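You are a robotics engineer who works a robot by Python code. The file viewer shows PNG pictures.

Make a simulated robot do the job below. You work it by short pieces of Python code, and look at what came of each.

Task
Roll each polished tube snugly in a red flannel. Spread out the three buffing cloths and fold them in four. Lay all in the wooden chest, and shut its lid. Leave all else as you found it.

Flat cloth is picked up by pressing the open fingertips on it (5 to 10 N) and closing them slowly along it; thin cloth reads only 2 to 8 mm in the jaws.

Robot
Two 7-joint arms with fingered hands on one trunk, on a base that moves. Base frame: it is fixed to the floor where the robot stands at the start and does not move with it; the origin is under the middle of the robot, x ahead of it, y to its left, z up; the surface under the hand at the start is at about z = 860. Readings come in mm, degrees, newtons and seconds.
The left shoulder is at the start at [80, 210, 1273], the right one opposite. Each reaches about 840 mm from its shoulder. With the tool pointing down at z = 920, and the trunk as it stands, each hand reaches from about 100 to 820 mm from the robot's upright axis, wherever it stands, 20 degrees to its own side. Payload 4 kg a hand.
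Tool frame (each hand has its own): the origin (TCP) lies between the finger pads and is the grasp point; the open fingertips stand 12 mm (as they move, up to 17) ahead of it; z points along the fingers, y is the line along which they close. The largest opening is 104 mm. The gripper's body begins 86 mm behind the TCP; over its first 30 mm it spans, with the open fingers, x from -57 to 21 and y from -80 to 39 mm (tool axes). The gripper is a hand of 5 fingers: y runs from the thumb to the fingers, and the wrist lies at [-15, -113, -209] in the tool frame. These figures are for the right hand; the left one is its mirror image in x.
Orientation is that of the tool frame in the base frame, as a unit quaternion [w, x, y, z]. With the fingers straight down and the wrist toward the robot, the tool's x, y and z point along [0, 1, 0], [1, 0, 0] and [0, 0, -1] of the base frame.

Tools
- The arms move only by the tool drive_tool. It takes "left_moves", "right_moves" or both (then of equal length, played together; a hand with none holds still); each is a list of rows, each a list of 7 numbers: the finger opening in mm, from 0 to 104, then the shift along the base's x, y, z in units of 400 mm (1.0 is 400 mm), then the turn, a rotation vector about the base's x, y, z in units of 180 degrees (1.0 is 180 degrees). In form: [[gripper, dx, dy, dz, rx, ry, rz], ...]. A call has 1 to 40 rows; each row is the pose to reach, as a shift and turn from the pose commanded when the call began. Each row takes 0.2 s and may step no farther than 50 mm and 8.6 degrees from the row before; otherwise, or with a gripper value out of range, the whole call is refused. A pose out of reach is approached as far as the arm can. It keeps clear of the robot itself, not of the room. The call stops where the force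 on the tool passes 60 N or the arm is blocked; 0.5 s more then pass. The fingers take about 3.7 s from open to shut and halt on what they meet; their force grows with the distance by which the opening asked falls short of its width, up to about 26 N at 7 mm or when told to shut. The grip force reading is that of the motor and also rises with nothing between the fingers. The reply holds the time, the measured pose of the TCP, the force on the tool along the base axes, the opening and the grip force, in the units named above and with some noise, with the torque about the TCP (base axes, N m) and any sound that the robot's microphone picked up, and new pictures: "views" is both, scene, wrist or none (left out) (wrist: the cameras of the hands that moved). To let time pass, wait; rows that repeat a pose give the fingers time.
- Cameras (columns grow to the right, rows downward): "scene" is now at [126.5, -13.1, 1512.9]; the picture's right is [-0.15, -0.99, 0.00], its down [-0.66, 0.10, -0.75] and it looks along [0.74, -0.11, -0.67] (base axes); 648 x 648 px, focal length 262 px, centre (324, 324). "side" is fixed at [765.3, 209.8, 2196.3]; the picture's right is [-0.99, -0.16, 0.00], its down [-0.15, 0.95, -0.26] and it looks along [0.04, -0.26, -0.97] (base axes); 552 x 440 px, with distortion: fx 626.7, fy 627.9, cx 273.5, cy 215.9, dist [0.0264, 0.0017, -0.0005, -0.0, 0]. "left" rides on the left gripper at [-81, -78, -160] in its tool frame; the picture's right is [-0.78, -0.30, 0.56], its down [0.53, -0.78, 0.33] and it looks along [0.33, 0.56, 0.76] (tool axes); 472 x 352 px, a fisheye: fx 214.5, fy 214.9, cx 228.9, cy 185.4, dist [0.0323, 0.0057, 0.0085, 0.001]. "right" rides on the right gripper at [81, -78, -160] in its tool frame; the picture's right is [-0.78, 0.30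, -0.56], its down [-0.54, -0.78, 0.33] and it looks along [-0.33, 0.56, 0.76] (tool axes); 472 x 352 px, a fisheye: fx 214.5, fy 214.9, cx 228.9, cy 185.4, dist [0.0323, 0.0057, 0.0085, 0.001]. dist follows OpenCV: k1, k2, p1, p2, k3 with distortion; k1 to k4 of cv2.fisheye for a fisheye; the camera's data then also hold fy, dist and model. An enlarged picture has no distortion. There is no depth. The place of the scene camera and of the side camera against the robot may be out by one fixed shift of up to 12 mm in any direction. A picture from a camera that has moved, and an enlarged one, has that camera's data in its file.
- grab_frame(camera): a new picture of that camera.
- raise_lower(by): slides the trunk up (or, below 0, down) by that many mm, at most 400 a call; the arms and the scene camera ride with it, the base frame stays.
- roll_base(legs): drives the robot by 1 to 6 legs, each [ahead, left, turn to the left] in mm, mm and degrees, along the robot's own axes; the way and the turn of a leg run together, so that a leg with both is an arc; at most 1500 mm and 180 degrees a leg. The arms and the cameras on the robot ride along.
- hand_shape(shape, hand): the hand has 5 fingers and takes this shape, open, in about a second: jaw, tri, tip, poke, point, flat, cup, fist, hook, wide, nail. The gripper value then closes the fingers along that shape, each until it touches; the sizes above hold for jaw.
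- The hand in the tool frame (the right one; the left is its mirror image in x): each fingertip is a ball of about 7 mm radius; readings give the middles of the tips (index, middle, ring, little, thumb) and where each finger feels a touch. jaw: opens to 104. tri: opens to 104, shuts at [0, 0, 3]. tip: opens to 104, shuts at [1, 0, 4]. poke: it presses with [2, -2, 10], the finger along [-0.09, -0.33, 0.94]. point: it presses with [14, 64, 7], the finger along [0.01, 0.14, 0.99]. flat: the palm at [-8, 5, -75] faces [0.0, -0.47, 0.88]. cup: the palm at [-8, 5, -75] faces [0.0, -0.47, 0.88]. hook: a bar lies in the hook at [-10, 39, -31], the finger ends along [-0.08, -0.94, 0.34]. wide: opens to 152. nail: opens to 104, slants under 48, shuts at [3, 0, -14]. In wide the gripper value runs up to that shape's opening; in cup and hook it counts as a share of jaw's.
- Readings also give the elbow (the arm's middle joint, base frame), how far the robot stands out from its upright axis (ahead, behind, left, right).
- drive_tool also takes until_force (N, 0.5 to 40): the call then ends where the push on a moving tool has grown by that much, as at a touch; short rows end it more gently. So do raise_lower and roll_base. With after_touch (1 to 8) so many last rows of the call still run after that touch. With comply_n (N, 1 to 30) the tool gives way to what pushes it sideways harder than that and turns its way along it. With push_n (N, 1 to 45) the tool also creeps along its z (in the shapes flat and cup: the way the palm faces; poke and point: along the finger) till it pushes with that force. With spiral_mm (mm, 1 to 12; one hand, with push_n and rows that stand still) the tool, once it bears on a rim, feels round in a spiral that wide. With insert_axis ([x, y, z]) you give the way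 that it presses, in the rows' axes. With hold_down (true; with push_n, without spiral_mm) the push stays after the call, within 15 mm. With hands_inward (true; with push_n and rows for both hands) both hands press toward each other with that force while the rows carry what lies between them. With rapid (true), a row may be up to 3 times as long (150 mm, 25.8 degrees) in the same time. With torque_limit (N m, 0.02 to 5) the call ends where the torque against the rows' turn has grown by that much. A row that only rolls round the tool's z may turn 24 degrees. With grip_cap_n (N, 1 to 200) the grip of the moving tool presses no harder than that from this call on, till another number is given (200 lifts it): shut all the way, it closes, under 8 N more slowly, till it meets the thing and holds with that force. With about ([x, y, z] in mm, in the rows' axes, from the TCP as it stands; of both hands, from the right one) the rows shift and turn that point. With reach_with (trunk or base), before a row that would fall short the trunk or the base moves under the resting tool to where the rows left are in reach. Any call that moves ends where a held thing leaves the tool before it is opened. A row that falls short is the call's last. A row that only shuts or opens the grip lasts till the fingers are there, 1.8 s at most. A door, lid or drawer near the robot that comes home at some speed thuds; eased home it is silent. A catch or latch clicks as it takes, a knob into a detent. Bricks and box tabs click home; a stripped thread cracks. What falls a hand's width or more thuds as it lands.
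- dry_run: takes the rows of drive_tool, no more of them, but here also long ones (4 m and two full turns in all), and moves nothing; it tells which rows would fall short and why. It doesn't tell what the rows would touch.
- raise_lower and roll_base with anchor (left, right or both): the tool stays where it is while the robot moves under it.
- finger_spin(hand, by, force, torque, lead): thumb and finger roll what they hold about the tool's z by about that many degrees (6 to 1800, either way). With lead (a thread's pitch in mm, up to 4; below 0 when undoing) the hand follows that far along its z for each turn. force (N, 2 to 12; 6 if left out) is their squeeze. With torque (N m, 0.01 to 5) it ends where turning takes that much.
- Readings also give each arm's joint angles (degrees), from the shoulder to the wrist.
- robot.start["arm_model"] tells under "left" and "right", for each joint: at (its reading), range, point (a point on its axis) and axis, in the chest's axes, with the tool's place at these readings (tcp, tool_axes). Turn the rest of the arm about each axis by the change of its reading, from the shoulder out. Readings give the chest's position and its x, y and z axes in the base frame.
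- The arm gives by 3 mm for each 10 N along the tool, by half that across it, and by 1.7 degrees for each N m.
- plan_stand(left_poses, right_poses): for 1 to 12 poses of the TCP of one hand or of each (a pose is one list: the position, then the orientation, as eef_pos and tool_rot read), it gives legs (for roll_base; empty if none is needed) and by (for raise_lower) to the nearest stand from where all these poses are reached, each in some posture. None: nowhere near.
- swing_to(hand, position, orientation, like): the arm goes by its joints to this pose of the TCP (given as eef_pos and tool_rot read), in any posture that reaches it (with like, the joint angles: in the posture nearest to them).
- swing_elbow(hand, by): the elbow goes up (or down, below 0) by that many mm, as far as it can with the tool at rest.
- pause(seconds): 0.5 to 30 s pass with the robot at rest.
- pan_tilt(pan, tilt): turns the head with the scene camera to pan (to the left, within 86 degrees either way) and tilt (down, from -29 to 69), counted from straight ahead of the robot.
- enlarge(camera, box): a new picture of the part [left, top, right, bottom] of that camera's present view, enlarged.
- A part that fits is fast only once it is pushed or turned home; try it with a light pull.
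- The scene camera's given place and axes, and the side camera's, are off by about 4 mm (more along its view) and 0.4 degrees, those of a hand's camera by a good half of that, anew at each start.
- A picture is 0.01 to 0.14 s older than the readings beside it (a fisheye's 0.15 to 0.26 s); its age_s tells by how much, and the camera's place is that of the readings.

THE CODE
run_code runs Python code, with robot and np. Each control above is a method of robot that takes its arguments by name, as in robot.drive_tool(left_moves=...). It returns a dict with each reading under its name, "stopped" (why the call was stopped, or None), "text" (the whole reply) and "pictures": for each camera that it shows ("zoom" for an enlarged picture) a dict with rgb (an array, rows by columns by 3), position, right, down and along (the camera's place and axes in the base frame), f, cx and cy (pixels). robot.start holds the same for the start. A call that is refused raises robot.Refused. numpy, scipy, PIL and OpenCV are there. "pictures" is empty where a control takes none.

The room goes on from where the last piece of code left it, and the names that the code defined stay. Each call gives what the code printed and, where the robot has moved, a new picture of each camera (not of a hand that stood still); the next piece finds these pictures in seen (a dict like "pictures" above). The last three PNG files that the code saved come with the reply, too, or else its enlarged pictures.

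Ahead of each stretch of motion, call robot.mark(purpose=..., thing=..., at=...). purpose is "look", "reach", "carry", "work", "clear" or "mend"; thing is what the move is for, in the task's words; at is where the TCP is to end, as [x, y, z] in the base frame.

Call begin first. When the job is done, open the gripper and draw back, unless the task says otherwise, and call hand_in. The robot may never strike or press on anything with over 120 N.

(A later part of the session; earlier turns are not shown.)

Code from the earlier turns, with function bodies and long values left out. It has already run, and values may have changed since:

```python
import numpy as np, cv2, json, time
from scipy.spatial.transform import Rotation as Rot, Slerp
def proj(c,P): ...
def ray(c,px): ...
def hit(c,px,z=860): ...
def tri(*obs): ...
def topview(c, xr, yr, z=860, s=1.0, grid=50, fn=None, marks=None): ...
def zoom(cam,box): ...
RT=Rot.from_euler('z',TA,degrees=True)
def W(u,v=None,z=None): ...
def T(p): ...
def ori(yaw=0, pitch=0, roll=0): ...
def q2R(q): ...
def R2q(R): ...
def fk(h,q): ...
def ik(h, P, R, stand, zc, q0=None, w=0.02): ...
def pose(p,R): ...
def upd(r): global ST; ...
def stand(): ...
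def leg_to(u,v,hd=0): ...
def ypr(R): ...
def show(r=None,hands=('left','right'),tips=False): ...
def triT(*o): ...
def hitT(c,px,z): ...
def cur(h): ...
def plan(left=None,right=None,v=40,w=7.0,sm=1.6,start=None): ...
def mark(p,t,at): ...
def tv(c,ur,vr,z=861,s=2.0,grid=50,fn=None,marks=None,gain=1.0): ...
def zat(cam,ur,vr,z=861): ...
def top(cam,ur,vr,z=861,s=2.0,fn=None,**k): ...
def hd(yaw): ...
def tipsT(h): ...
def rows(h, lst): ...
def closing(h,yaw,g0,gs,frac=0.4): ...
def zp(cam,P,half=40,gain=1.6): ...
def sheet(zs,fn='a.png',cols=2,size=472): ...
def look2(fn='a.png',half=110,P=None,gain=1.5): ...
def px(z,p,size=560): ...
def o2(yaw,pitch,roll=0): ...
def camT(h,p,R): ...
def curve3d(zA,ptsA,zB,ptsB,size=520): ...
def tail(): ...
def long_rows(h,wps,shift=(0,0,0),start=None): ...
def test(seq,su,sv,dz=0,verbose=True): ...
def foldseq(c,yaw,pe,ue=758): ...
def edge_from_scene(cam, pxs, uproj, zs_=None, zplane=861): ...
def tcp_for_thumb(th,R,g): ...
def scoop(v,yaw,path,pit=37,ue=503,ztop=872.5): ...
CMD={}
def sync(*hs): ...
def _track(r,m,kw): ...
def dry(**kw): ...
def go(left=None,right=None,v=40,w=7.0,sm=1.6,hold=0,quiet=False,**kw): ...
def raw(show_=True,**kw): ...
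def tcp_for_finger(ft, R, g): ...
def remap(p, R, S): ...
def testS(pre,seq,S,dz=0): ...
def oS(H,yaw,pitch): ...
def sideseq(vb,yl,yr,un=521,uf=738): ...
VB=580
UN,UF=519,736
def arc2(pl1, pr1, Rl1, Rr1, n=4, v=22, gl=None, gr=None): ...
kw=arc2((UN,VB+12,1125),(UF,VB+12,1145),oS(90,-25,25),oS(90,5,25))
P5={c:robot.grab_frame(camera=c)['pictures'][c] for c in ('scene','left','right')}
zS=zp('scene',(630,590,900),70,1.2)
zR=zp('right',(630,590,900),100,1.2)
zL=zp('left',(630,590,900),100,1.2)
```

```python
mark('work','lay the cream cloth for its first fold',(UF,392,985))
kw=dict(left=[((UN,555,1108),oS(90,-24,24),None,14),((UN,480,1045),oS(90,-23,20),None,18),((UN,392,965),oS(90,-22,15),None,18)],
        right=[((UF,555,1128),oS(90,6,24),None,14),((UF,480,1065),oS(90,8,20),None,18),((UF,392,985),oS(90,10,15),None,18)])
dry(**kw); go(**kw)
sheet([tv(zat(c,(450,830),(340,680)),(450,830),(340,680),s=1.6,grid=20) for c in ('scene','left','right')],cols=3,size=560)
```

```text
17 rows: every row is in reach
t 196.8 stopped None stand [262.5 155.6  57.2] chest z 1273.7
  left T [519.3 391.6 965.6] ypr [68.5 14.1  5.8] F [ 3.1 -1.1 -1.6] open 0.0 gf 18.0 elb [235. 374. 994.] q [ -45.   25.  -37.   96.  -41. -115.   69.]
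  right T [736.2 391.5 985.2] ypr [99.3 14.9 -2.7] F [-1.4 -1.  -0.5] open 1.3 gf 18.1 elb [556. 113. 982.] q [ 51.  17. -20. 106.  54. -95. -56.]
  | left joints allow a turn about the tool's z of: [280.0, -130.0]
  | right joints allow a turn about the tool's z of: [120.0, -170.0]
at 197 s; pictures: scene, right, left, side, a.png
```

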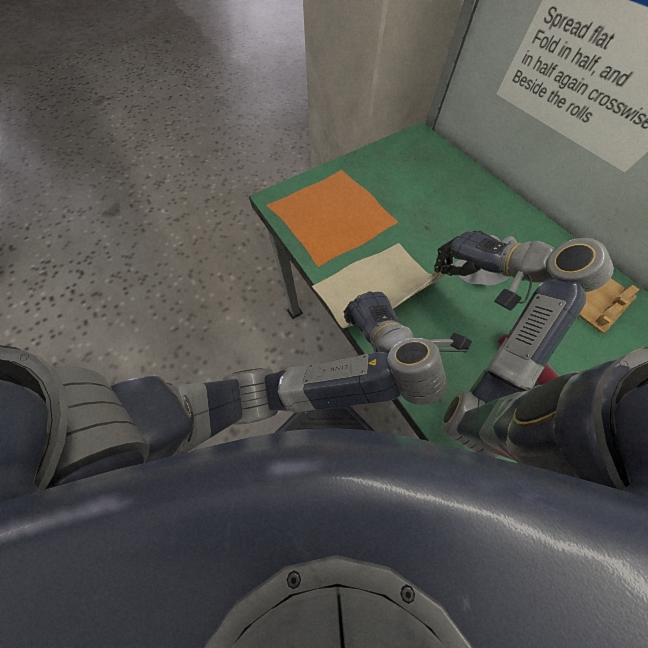

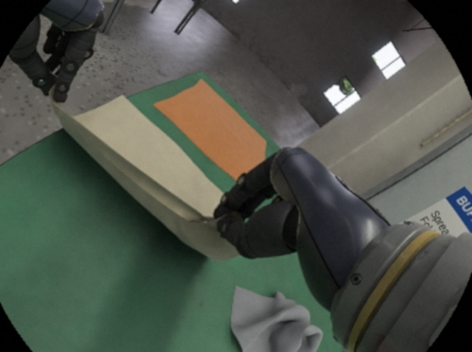

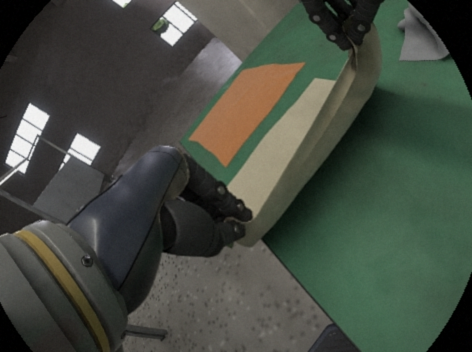

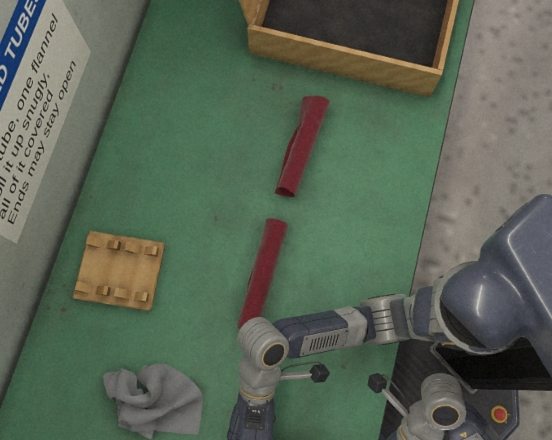

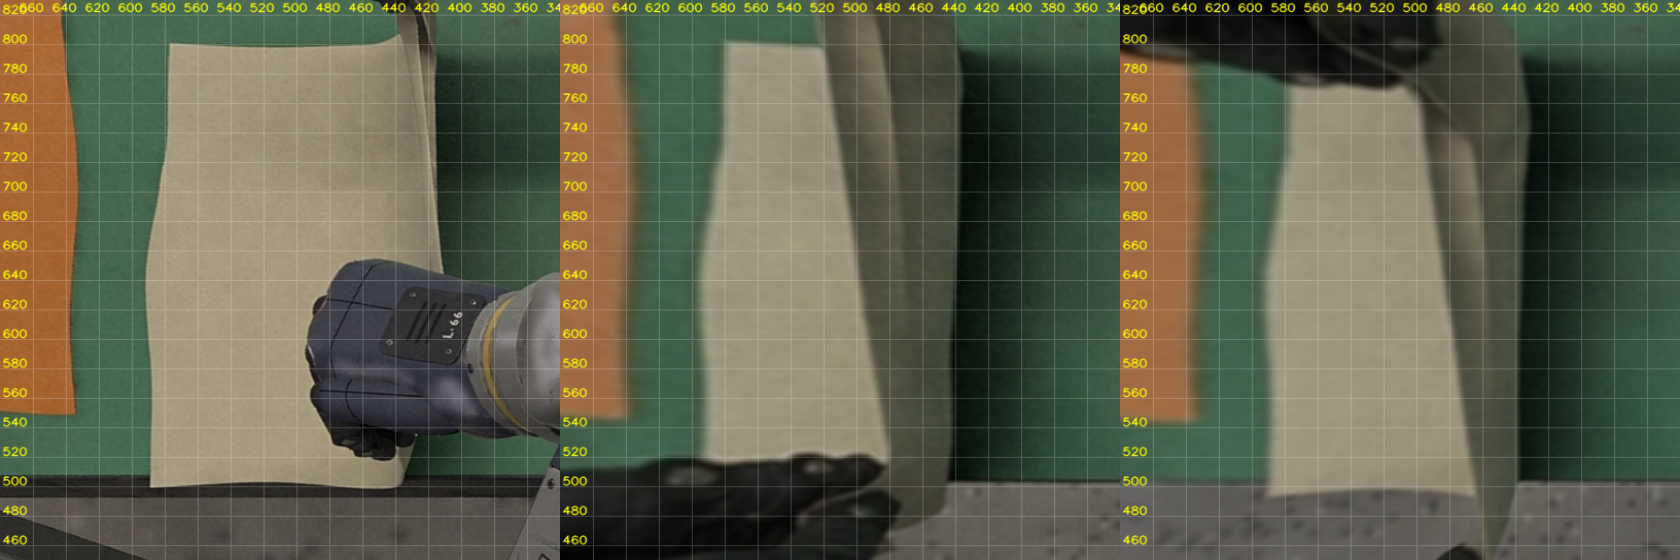

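```python
pl,pr=cur('left')[0],cur('right')[0]
zs4=[zp('right',pl+[-10,0,-30],50,1.3),zp('left',pr+[20,0,-30],50,1.3),zp('left',pl+[-15,0,-25],60,1.3),zp('right',pr+[20,0,-25],70,1.3),zp('side',pl,40,1.3),zp('scene',pr+[20,0,-25],35,1.3)]
sheet(zs4,cols=3,size=520)
```

```text
at 197 s; pictures: a.png
```

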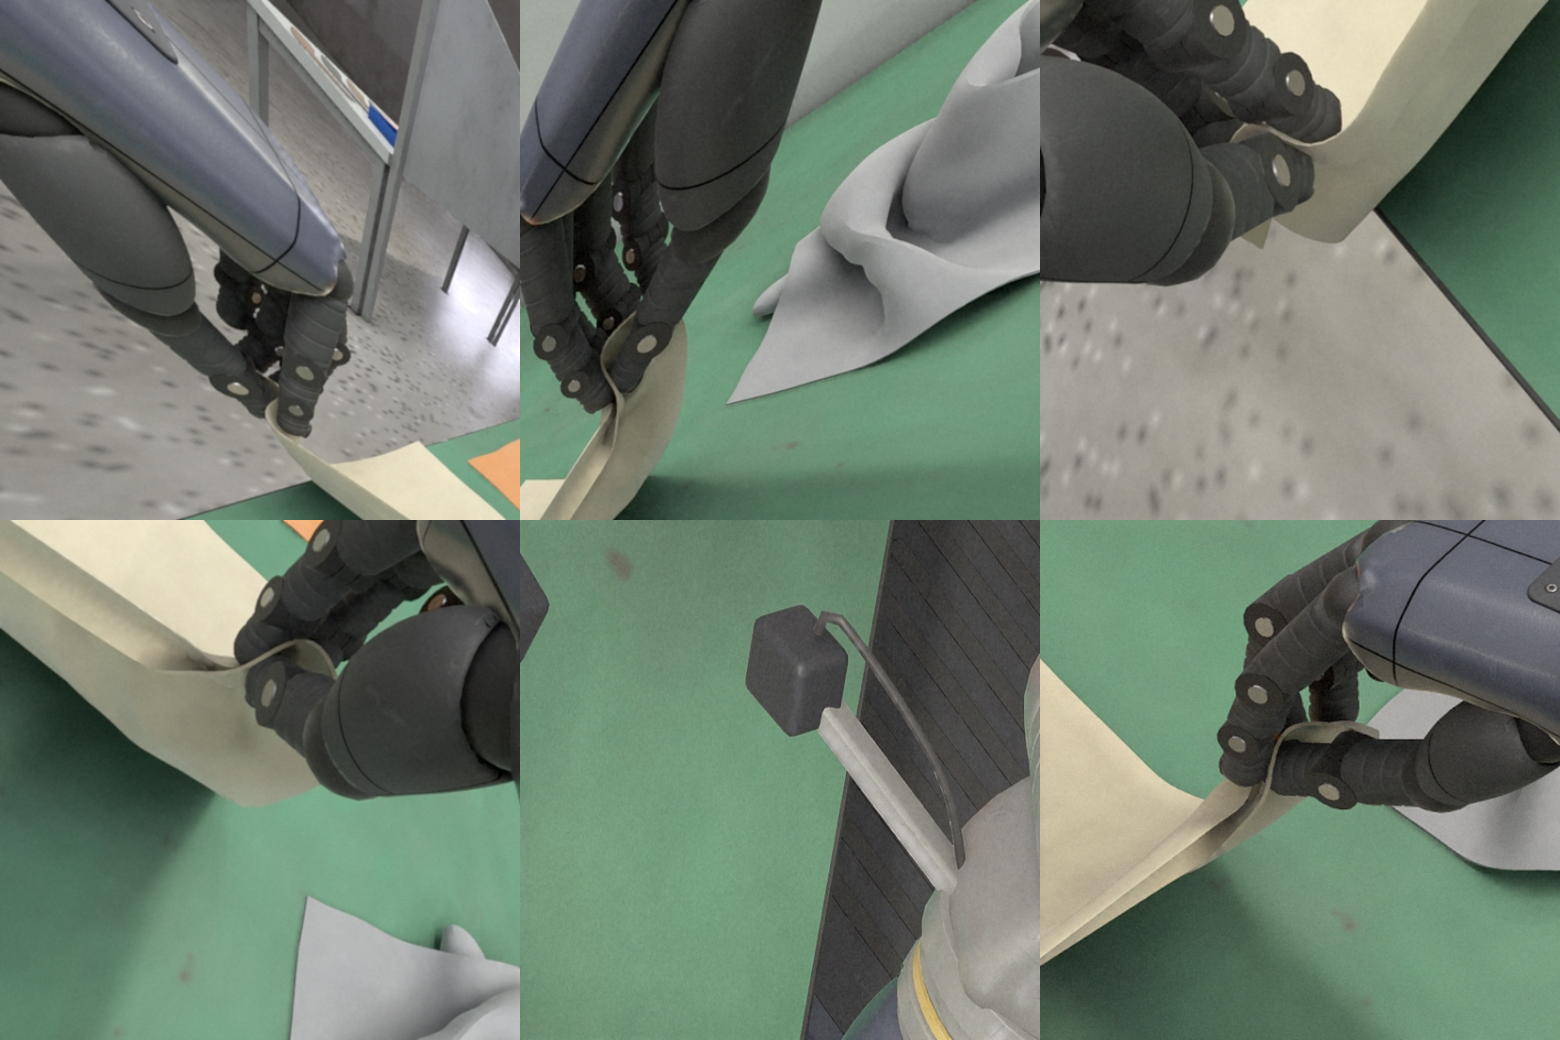

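```python
mark('mend','cream buffing cloth',(UF-15,400,985))
U2,F2=UN-15,UF-15
kw=dict(left=[((UN,480,1055),oS(90,-25,20),None,24),((UN-5,570,1128),oS(90,-26,25),None,24),((U2,585,1128),None,None,10),((U2,555,1108),oS(90,-26,24),None,14),((U2,480,1045),oS(90,-26,20),None,18),((U2,405,978),oS(90,-27,15),None,18)],
        right=[((UF,480,1073),oS(90,8,20),None,24),((UF-5,570,1146),oS(90,6,25),None,24),((F2,585,1146),None,None,10),((F2,555,1126),oS(90,6,24),None,14),((F2,480,1063),oS(90,8,20),None,18),((F2,405,996),oS(90,10,15),None,18)])
dry(**kw)
```

```text
28 rows: every row is in reach
at 197 s; pictures: scene, side
```

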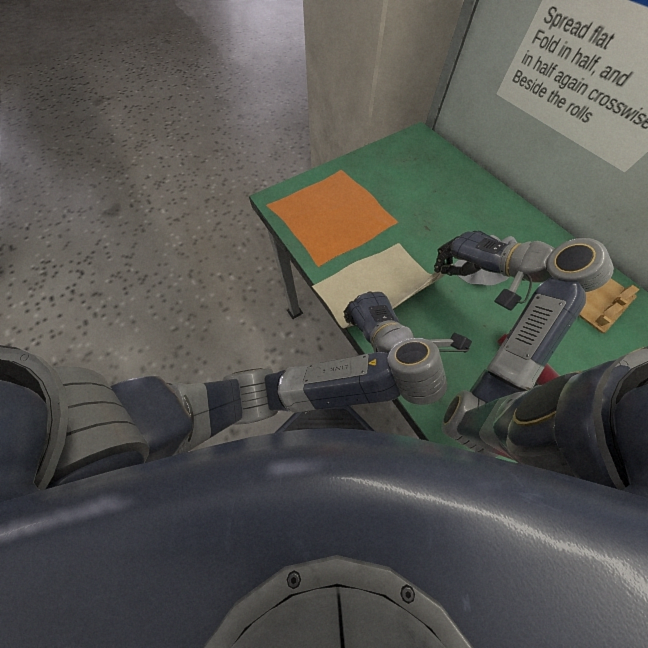

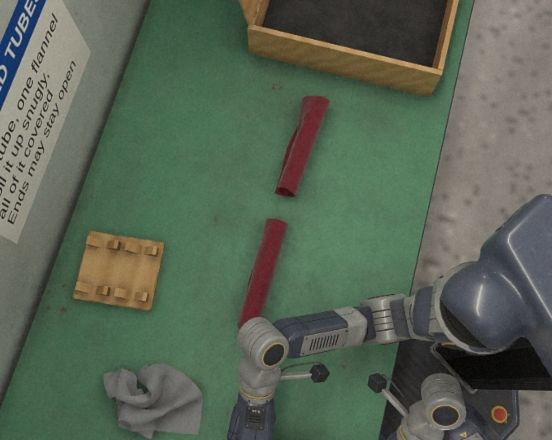

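```python
go(**kw)
sheet([tv(zat(c,(450,830),(340,680)),(450,830),(340,680),s=1.6,grid=20) for c in ('scene','left','right')],cols=3,size=560)
```

```text
t 202.9 stopped None stand [262.5 155.6  57.2] chest z 1273.3
  left T [504.  404.7 978. ] ypr [64.1 13.8  7.1] F [ 1.6  0.2 -1.5] open 0.0 gf 18.2 elb [212. 357. 985.] q [ -51.   20.  -26.  104.  -46. -111.   57.]
  right T [721.4 404.8 996.3] ypr [99.6 14.9 -2.4] F [-2.2  0.6  0.4] open 1.3 gf 18.0 elb [559. 115. 982.] q [ 49.  18. -21. 109.  54. -95. -51.]
  | left joints allow a turn about the tool's z of: [280.0, -140.0]
  | right joints allow a turn about the tool's z of: [120.0, -170.0]
at 203 s; pictures: scene, right, left, side, a.png
```

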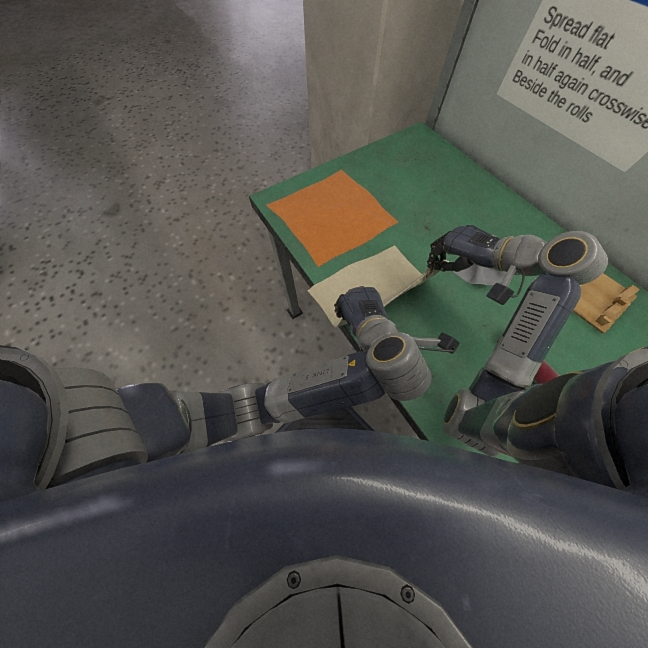

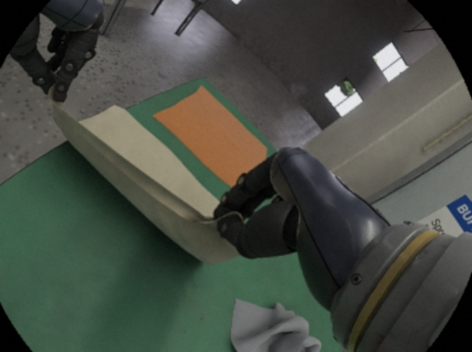

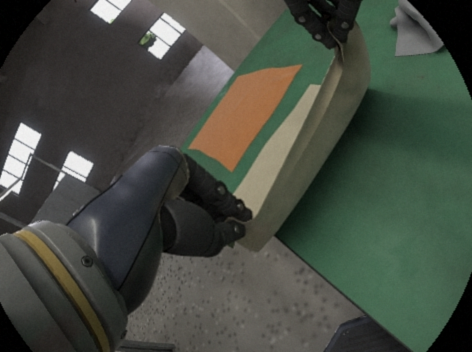

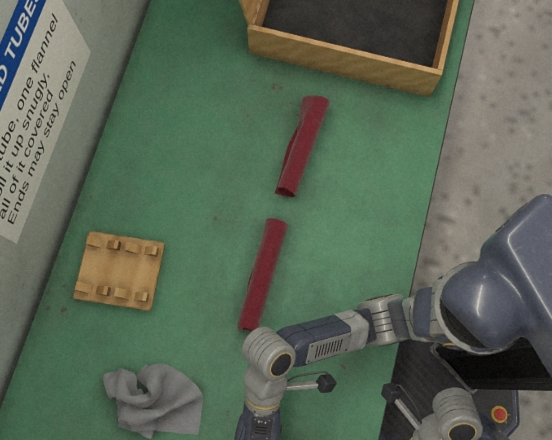

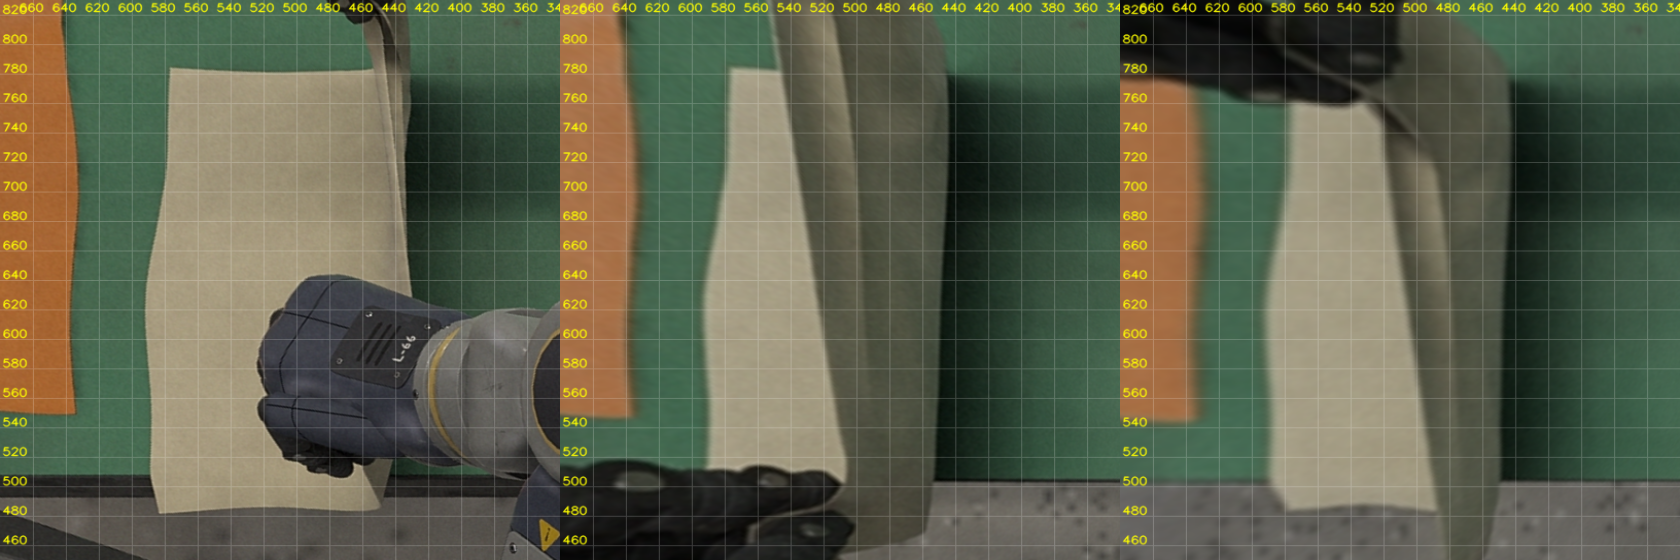

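```python
def foldpath(pe,yl=-22,yr=10):
    return dict(left=[((509,450,968),oS(90,-25,5),None,16),((513,505,930),oS(90,yl,pe*0.6),None,16),((516,546,888),oS(90,yl,pe),None,12)],
        right=[((727,455,982),oS(90,10,5),None,16),((731,512,938),oS(90,yr,pe*0.6),None,16),((734,554,888),oS(90,yr,pe),None,12)])
for pe in (-25,-35,-45): print(pe,end=' '); dry(**foldpath(pe))
```

```text
-25 15 rows: every row is in reach
-35 15 rows: every row is in reach
-45 15 rows: right hand would fall short: row 15 (row 15: joint 4 at its end (1 is at the shoulder); short by 4.0 mm and 1.0 degrees; the last pose is in reach with the trunk moved by -50.0 mm; with reach_with the robot looks for a place from which the rows are in reach)
at 203 s; pictures: scene, side
```

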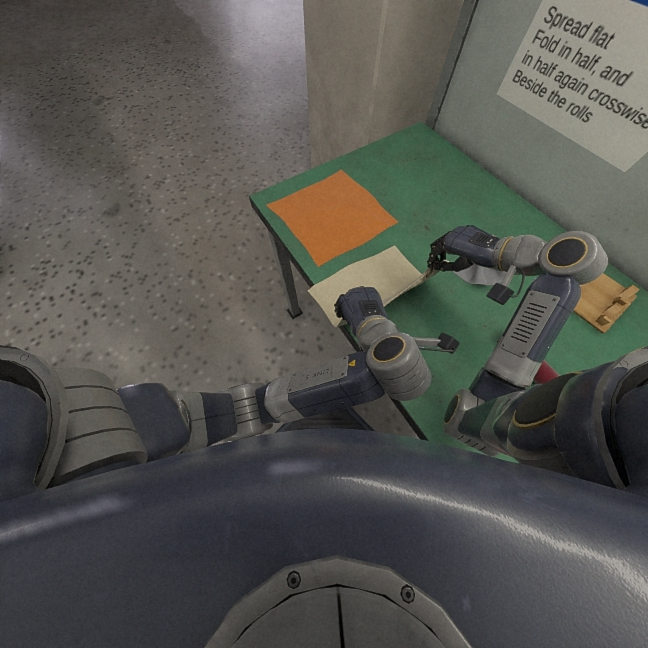

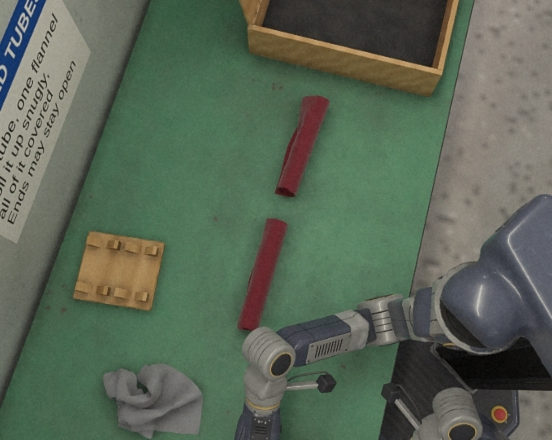

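```python
mark('work','fold the cream cloth in half',(734,554,888))
go(**foldpath(-40),w=6)
sheet([tv(zat(c,(450,830),(340,680)),(450,830),(340,680),s=1.6,grid=20) for c in ('scene','left','right')],cols=3,size=560)
```

```text
t 206.6 stopped None stand [262.5 155.6  57.2] chest z 1273.6
  left T [515.6 546.1 888.7] ypr [ 72.5 -37.9 -13.8] F [ 3.9 -0.6 -1.5] open 0.0 gf 18.5 elb [ 247.  417. 1008.] q [ -23.   32.    6.   76.    9. -100.   34.]
  right T [733.6 554.6 888.4] ypr [ 97.5 -39.5   6.4] F [-1.  -4.2 -0.4] open 1.3 gf 17.7 elb [ 651.  325. 1144.] q [  3.  67. -37.  18.  38. -88. -32.]
  | left joints allow a turn about the tool's z of: [110.0, -90.0]
  | right joints allow a turn about the tool's z of: [80.0, 0.0]
at 207 s; pictures: scene, right, left, side, a.png
```

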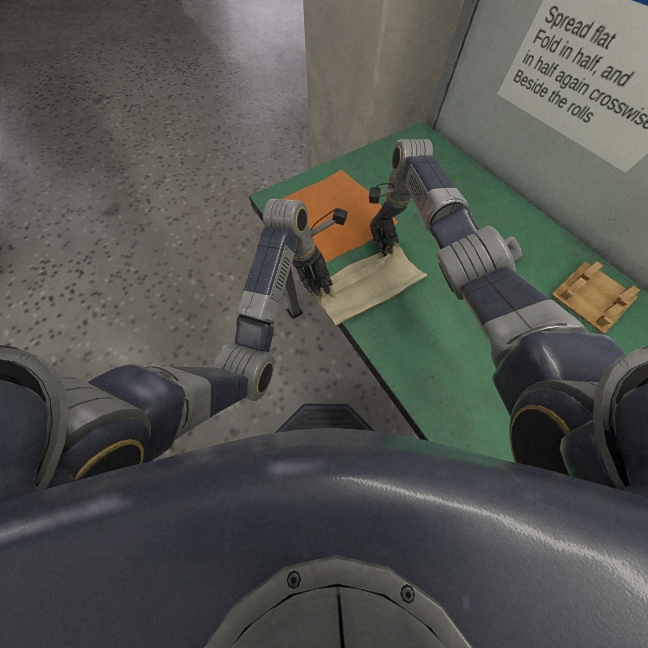

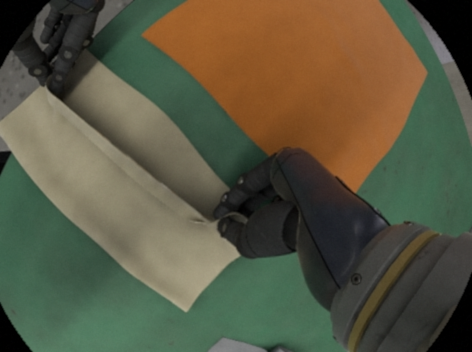

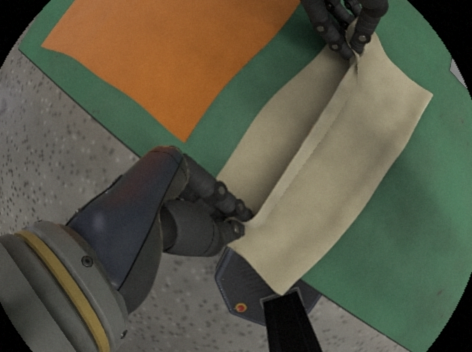

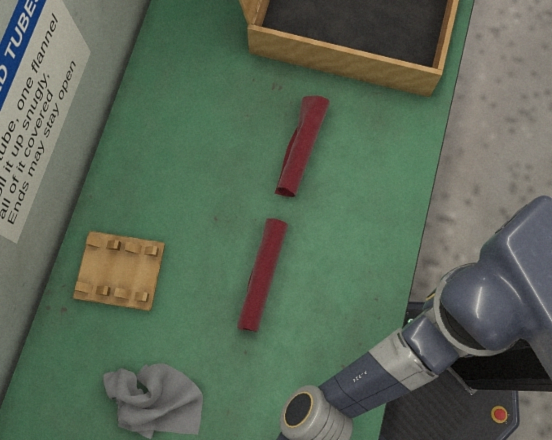

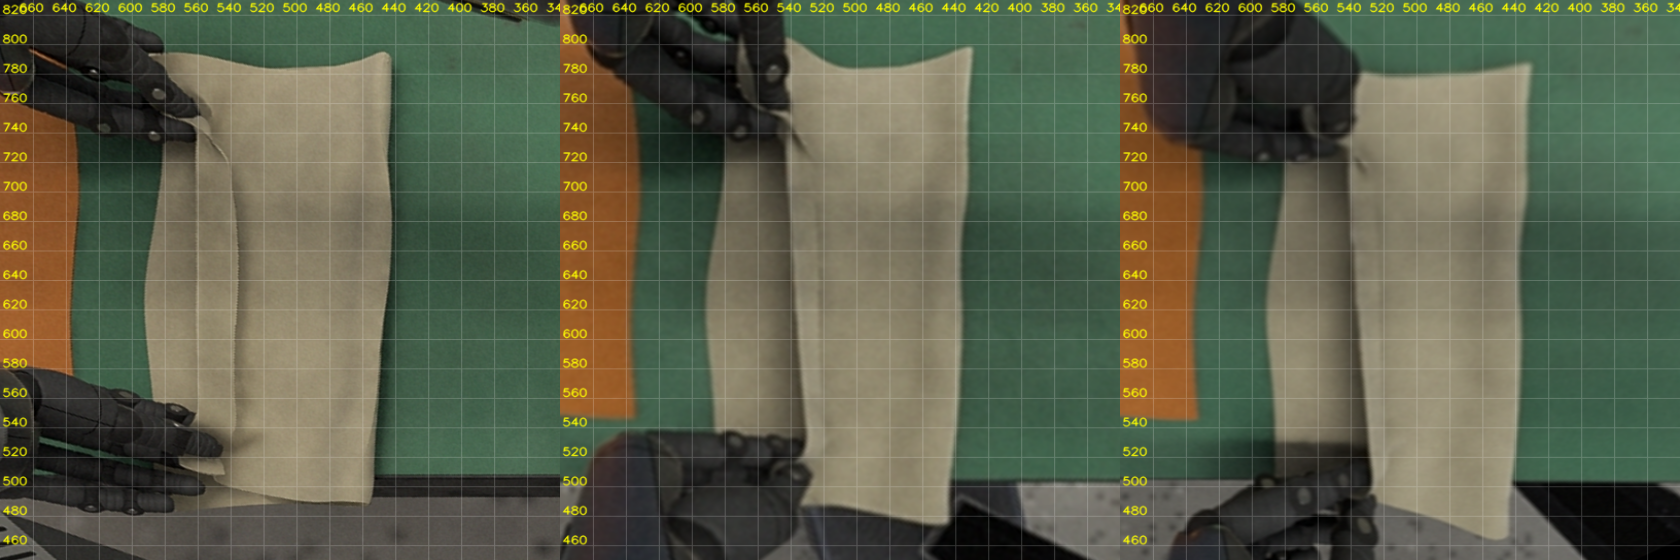

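```python
kw=dict(left=[((516,562,884),oS(90,-20,-36),None,7),((516,565,884),oS(90,-18,-30),22,5),((516,598,878),oS(90,-15,-12),24,8),((512,605,930),oS(90,-15,-8),30,15)],
        right=[((734,565,884),oS(90,10,-34),None,7),((734,568,884),oS(90,10,-28),22,5),((734,600,878),oS(90,10,-10),24,8),((734,605,930),oS(90,10,-6),30,15)])
dry(**kw); go(**kw,w=6)
sheet([tv(zat(c,(450,830),(340,680)),(450,830),(340,680),s=1.6,grid=20) for c in ('scene','left','right')],cols=3,size=560)
```

```text
16 rows: every row is in reach
t 210.2 stopped None stand [262.5 155.6  57.2] chest z 1274.1
  left T [511.  604.8 930.4] ypr [75.  -7.7 -1.9] F [ 2.2 -1.2  1.2] open 27.9 gf 0.1 elb [ 236.  406. 1001.] q [-25.  28.  -4.  88. -18. -94.  42.]
  right T [733.9 605.  930.3] ypr [100.   -6.3   1. ] F [-0.2 -1.9 -0.9] open 29.4 gf 0.1 elb [ 660.  248. 1072.] q [ 17.  51. -32.  57.  42. -76. -33.]
  | left joints allow a turn about the tool's z of: [170.0, -110.0]
  | right joints allow a turn about the tool's z of: [130.0, -40.0]
at 210 s; pictures: scene, right, left, side, a.png
```

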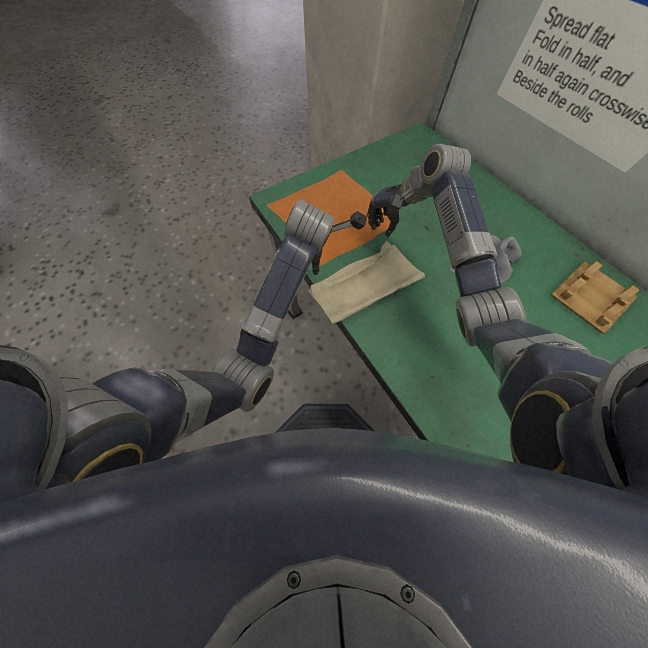

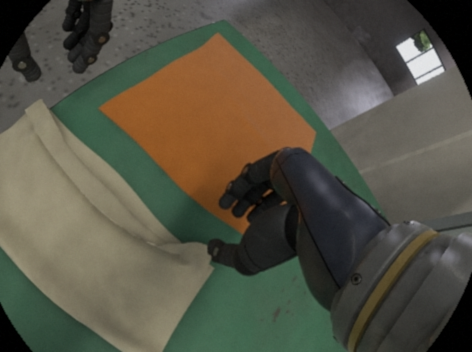

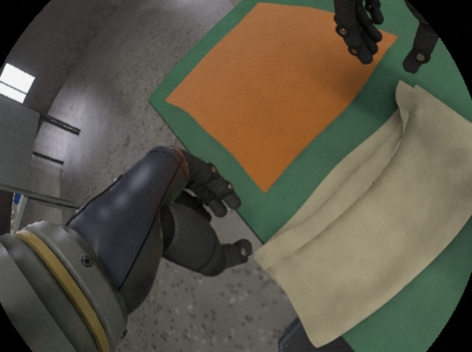

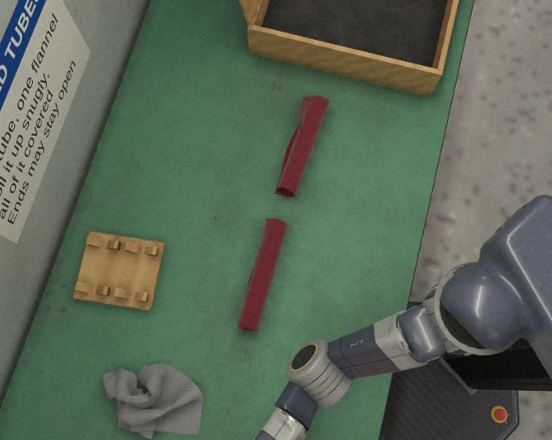

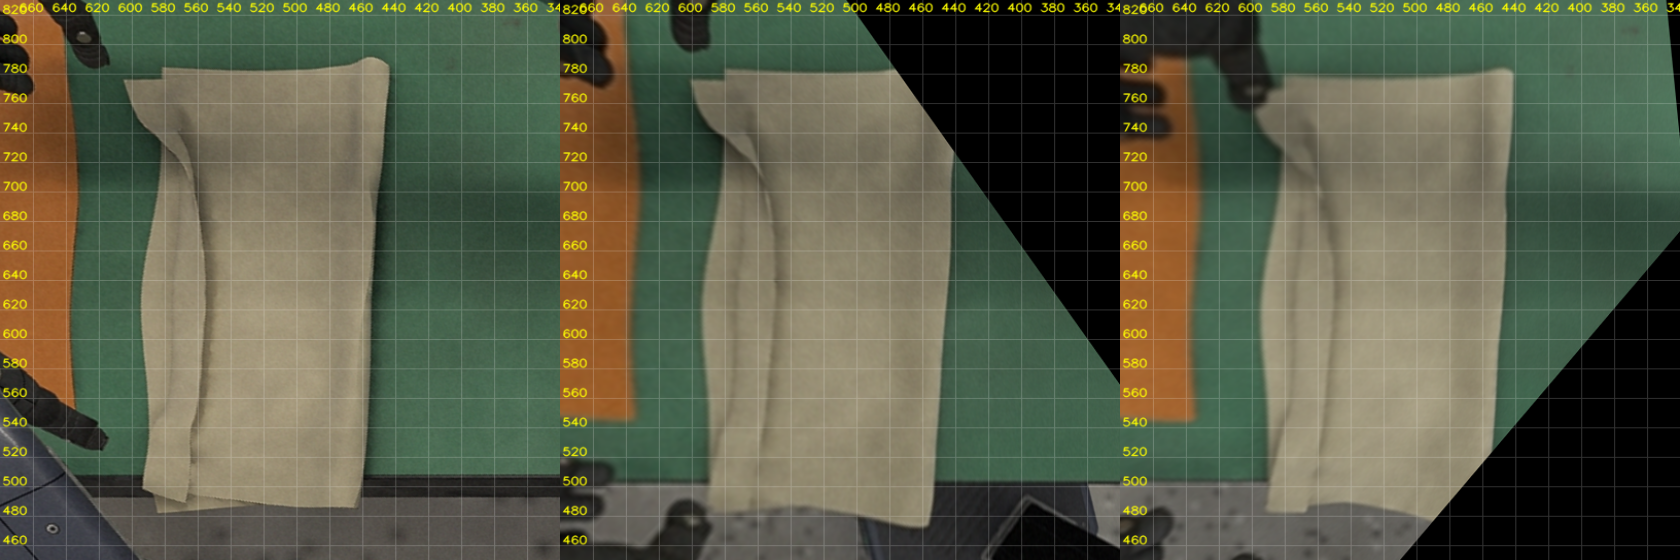

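```python
sheet([zp('right',(640,560,870),90,1.2),zp('left',(640,560,870),100,1.2),zp('scene',(630,520,870),70,1.2)],cols=3,size=560)
```

```text
at 210 s; pictures: a.png
```

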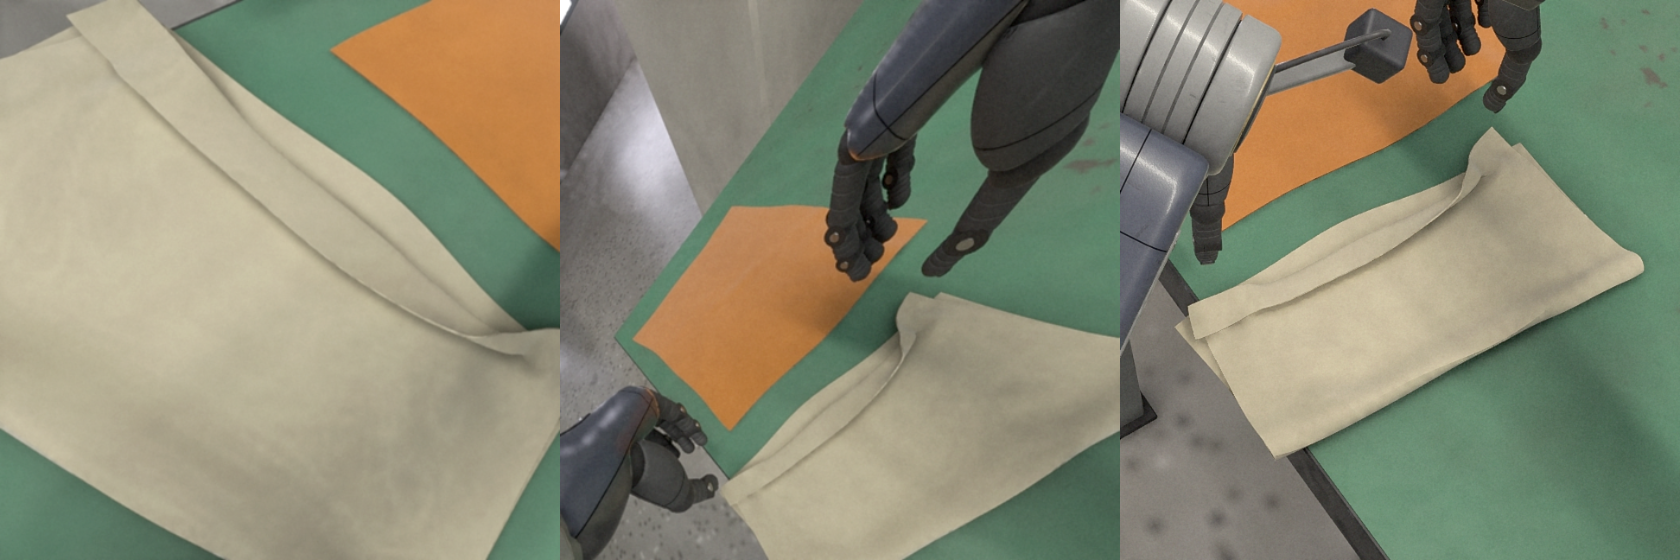

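```python
mark('reach','end of the folded cream cloth',(497,478,866))
upd(robot.roll_base(legs=[leg_to(70,522,0)])); sync(); show()
zs_=top('scene',(450,820),(400,640),s=2.5,grid=20)
```

```text
t 213.3 stopped None stand [ 70.4 520.3   0.7] chest z 1274.2
  left T [580.1 556.3 930.7] ypr [18.2 -7.7 -1.8] F [-0.9 -1.2  0. ] open 27.9 gf 0.0 elb [ 263.  679. 1001.] q [-25.  29.  -4.  88. -18. -94.  42.]
  right T [701.9 370.1 929.8] ypr [43.1 -6.1  1.1] F [-1.6 -1.5 -2.3] open 29.4 gf 0.1 elb [ 361.  237. 1071.] q [ 17.  51. -32.  57.  42. -76. -33.]
at 213 s; pictures: scene, right, left, side, scene_top.png
```

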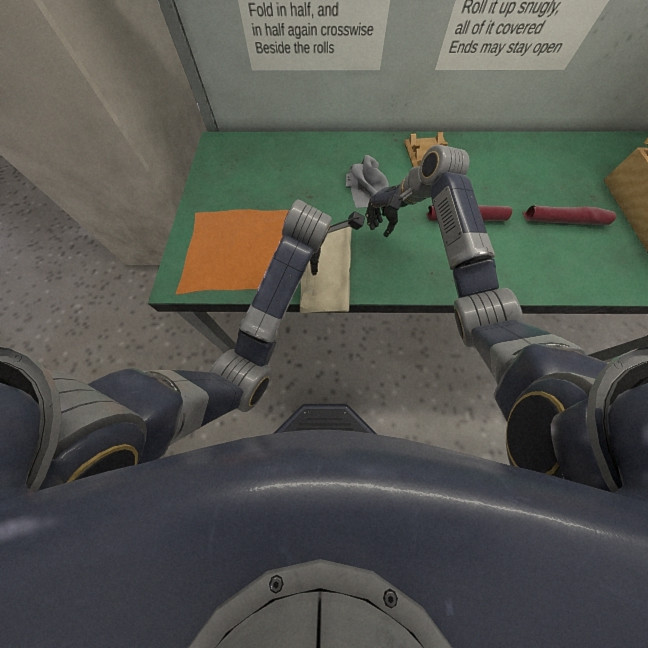

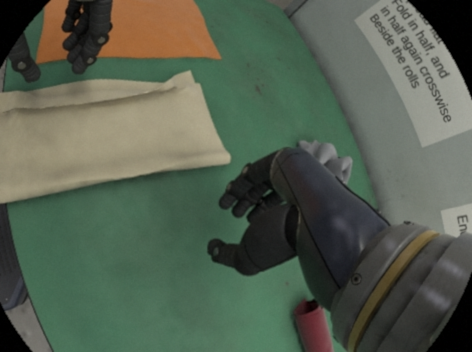

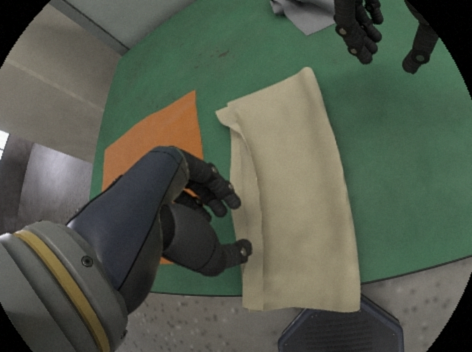

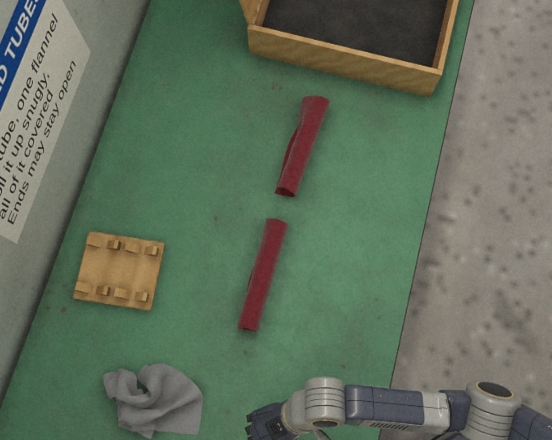

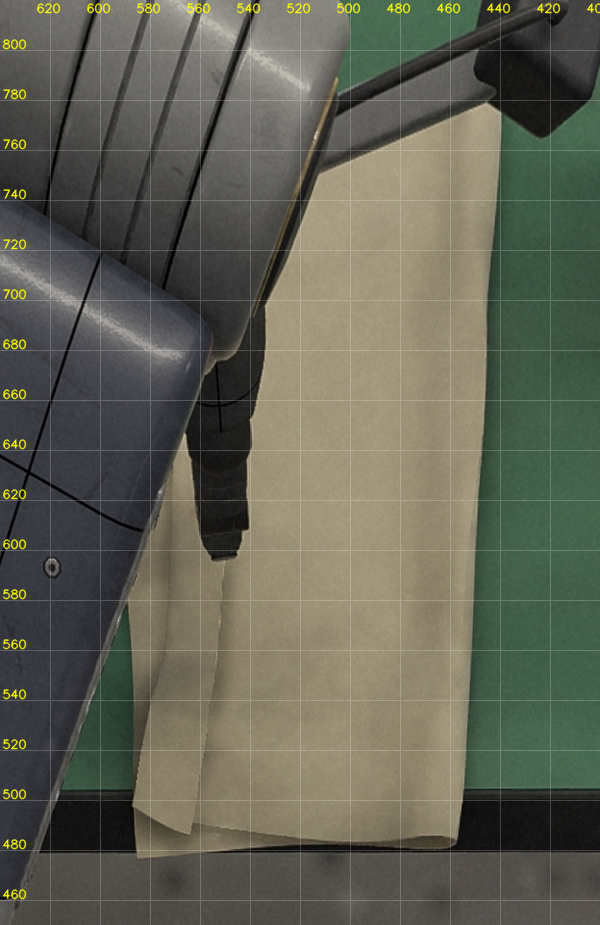

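```python
def rv(R,dp): # tip R about the bench's long axis; dp>0: fingers point more ahead
    return RT*Rot.from_euler('y',-dp,degrees=True)*RT.inv()*R
def scoop2(v,yaw,path,pit=33,ue=503):
    R=ori(yaw,pit); return [(tcp_for_thumb((ue+du,v,z),R,g),R,g,sp) for du,z,g,sp in path]
pathA=((-45,880,58,30),(-35,838,58,15),(-11,838,58,9),(-11,856,40,6),(-9,871.5,32,6),(6,871.5,32,6))
wl,wr=scoop2(564,-25,pathA),scoop2(478,25,pathA)
def fold2seq(v,yaw,pit=33):
    R=ori(yaw,pit); return [((511,v,878),R),((460,v,960),rv(R,-10)),((420,v,1000),rv(R,-20)),((480,v,995),rv(R,-30)),((560,v,940),rv(R,-50)),((610,v,888),rv(R,-68))]
seq={'left':[w_[:2] for w_ in wl]+fold2seq(564,-25),'right':[w_[:2] for w_ in wr]+fold2seq(478,25)}
test(seq,*stand()[:2]); dry(left=wl,right=wr)
```

```text
70.43377936857486 520.2709416485403 0 every row is in reach
24 rows: every row is in reach
at 213 s; pictures: scene, side
```

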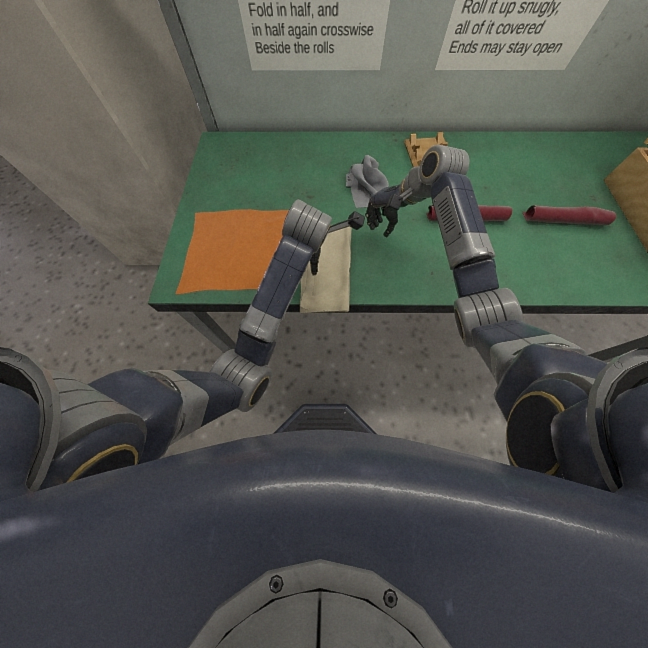

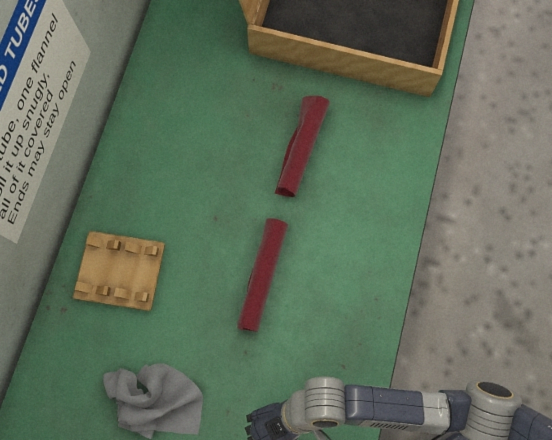

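```python
pathA=((-45,890,58,35),(-37,838,58,15),(-11,838,58,9),(-11,856,40,6),(-9,871.5,32,6),(6,871.5,32,6))
wl,wr=scoop2(564,-25,pathA),scoop2(478,25,pathA)
go(left=wl[:3],right=wr[:3]); print(tipsT('left')[[0,1,4]],tipsT('right')[[0,1,4]])
sheet([zp('left',(490,535,855),70,1.3),zp('right',(490,505,855),70,1.3)],size=560)
```

```text
t 217.8 stopped None stand [ 70.5 520.6   0.7] chest z 1274.1
  left T [518.1 552.1 859.2] ypr [-25.1  32.8  -0.3] F [-2.5 -1.4 -2.4] open 57.4 gf 0.2 elb [ 64. 786. 991.] q [-36. -16.   9.  98.   0. -13.   2.]
  right T [518.2 490.5 859.9] ypr [25. 33. -0.] F [ 0.5  0.5 -1.7] open 56.5 gf 0.0 elb [ 40. 329. 996.] q [ 14. -19. -26.  99.  38. -17. -49.]
  | left joints allow a turn about the tool's z of: [0.0, 0.0]
  | right joints allow a turn about the tool's z of: [10.0, -300.0]
[[546.1 532.1 874.3]
 [553.1 548.2 875.6]
 [492.1 564.6 836.4]] [[544.8 509.4 875.7]
 [552.4 494.1 876.1]
 [491.3 478.  836.5]]
at 218 s; pictures: scene, right, left, side, a.png
```

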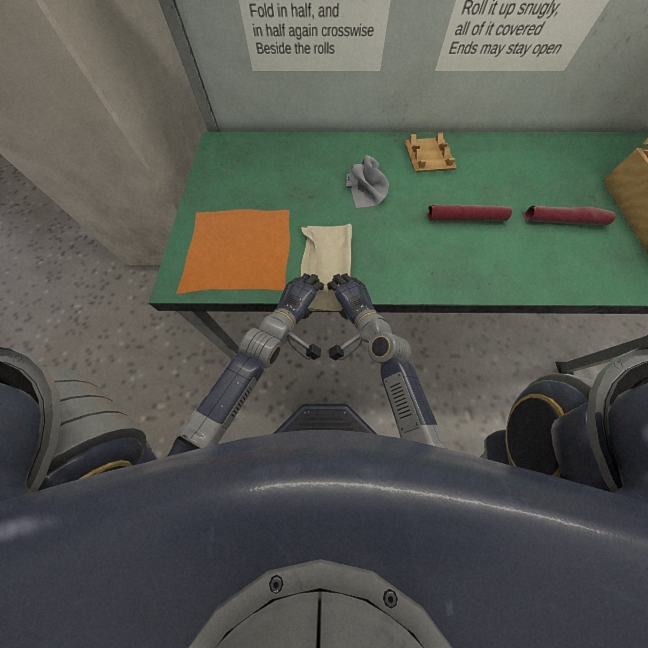

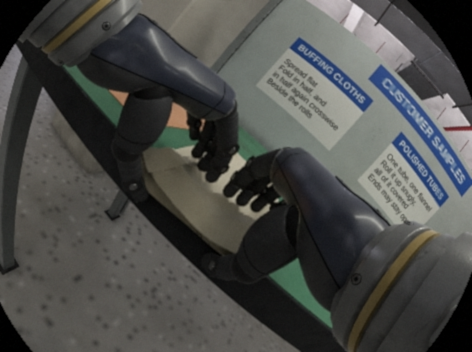

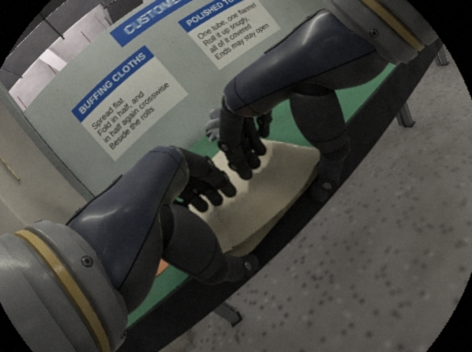

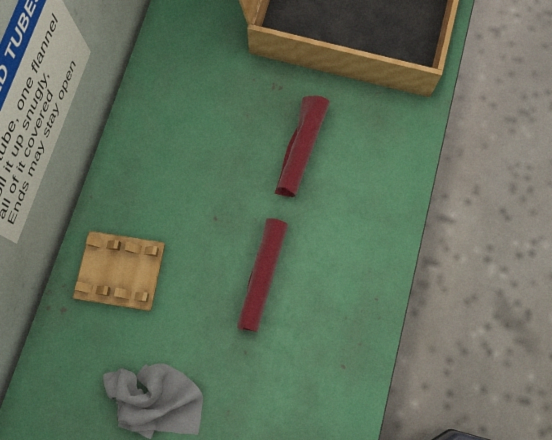

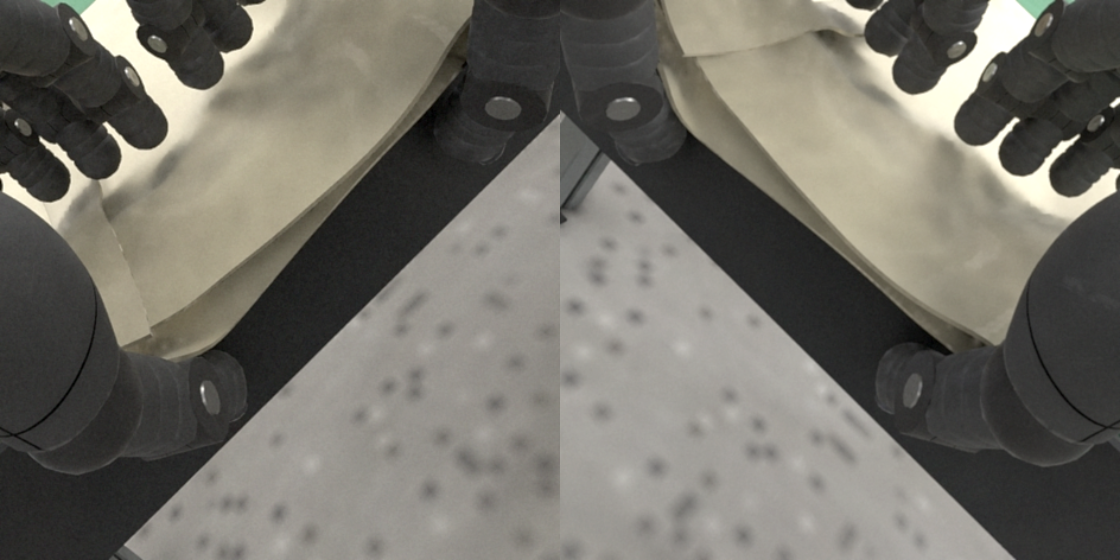

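```python
pathB=((-15,850,46,6),(-14,862,36,6),(-9,872,32,6),(6,872,32,6))
go(left=scoop2(564,-25,pathB),right=scoop2(478,25,pathB),sm=1.0); print(tipsT('left')[[0,1,4]],tipsT('right')[[0,1,4]])
sheet([zp('left',(505,535,880),70,1.3),zp('right',(505,505,880),70,1.3)],size=560)
```

```text
t 219.9 stopped None stand [ 70.5 520.6   0.7] chest z 1274.1
  left T [525.8 556.1 886. ] ypr [-25.1  32.9  -0.3] F [-1.7  0.5 -2.2] open 30.4 gf 0.1 elb [ 70. 785. 989.] q [-38. -15.  13. 103.   5. -19.  -1.]
  right T [525.6 486.2 886.7] ypr [25.  33.   0.1] F [-0.3 -1.  -0.3] open 33.8 gf 0.1 elb [ 44. 337. 995.] q [ 19. -18. -29. 103.  31. -23. -43.]
  | left joints allow a turn about the tool's z of: [50.0, 0.0]
  | right joints allow a turn about the tool's z of: [10.0, -300.0]
[[542.3 542.  895.9]
 [550.7 556.7 895.7]
 [508.9 562.9 870.5]] [[542.6 499.7 895.9]
 [549.7 485.9 896.1]
 [508.8 478.3 871.3]]
at 220 s; pictures: scene, right, left, side, a.png
```

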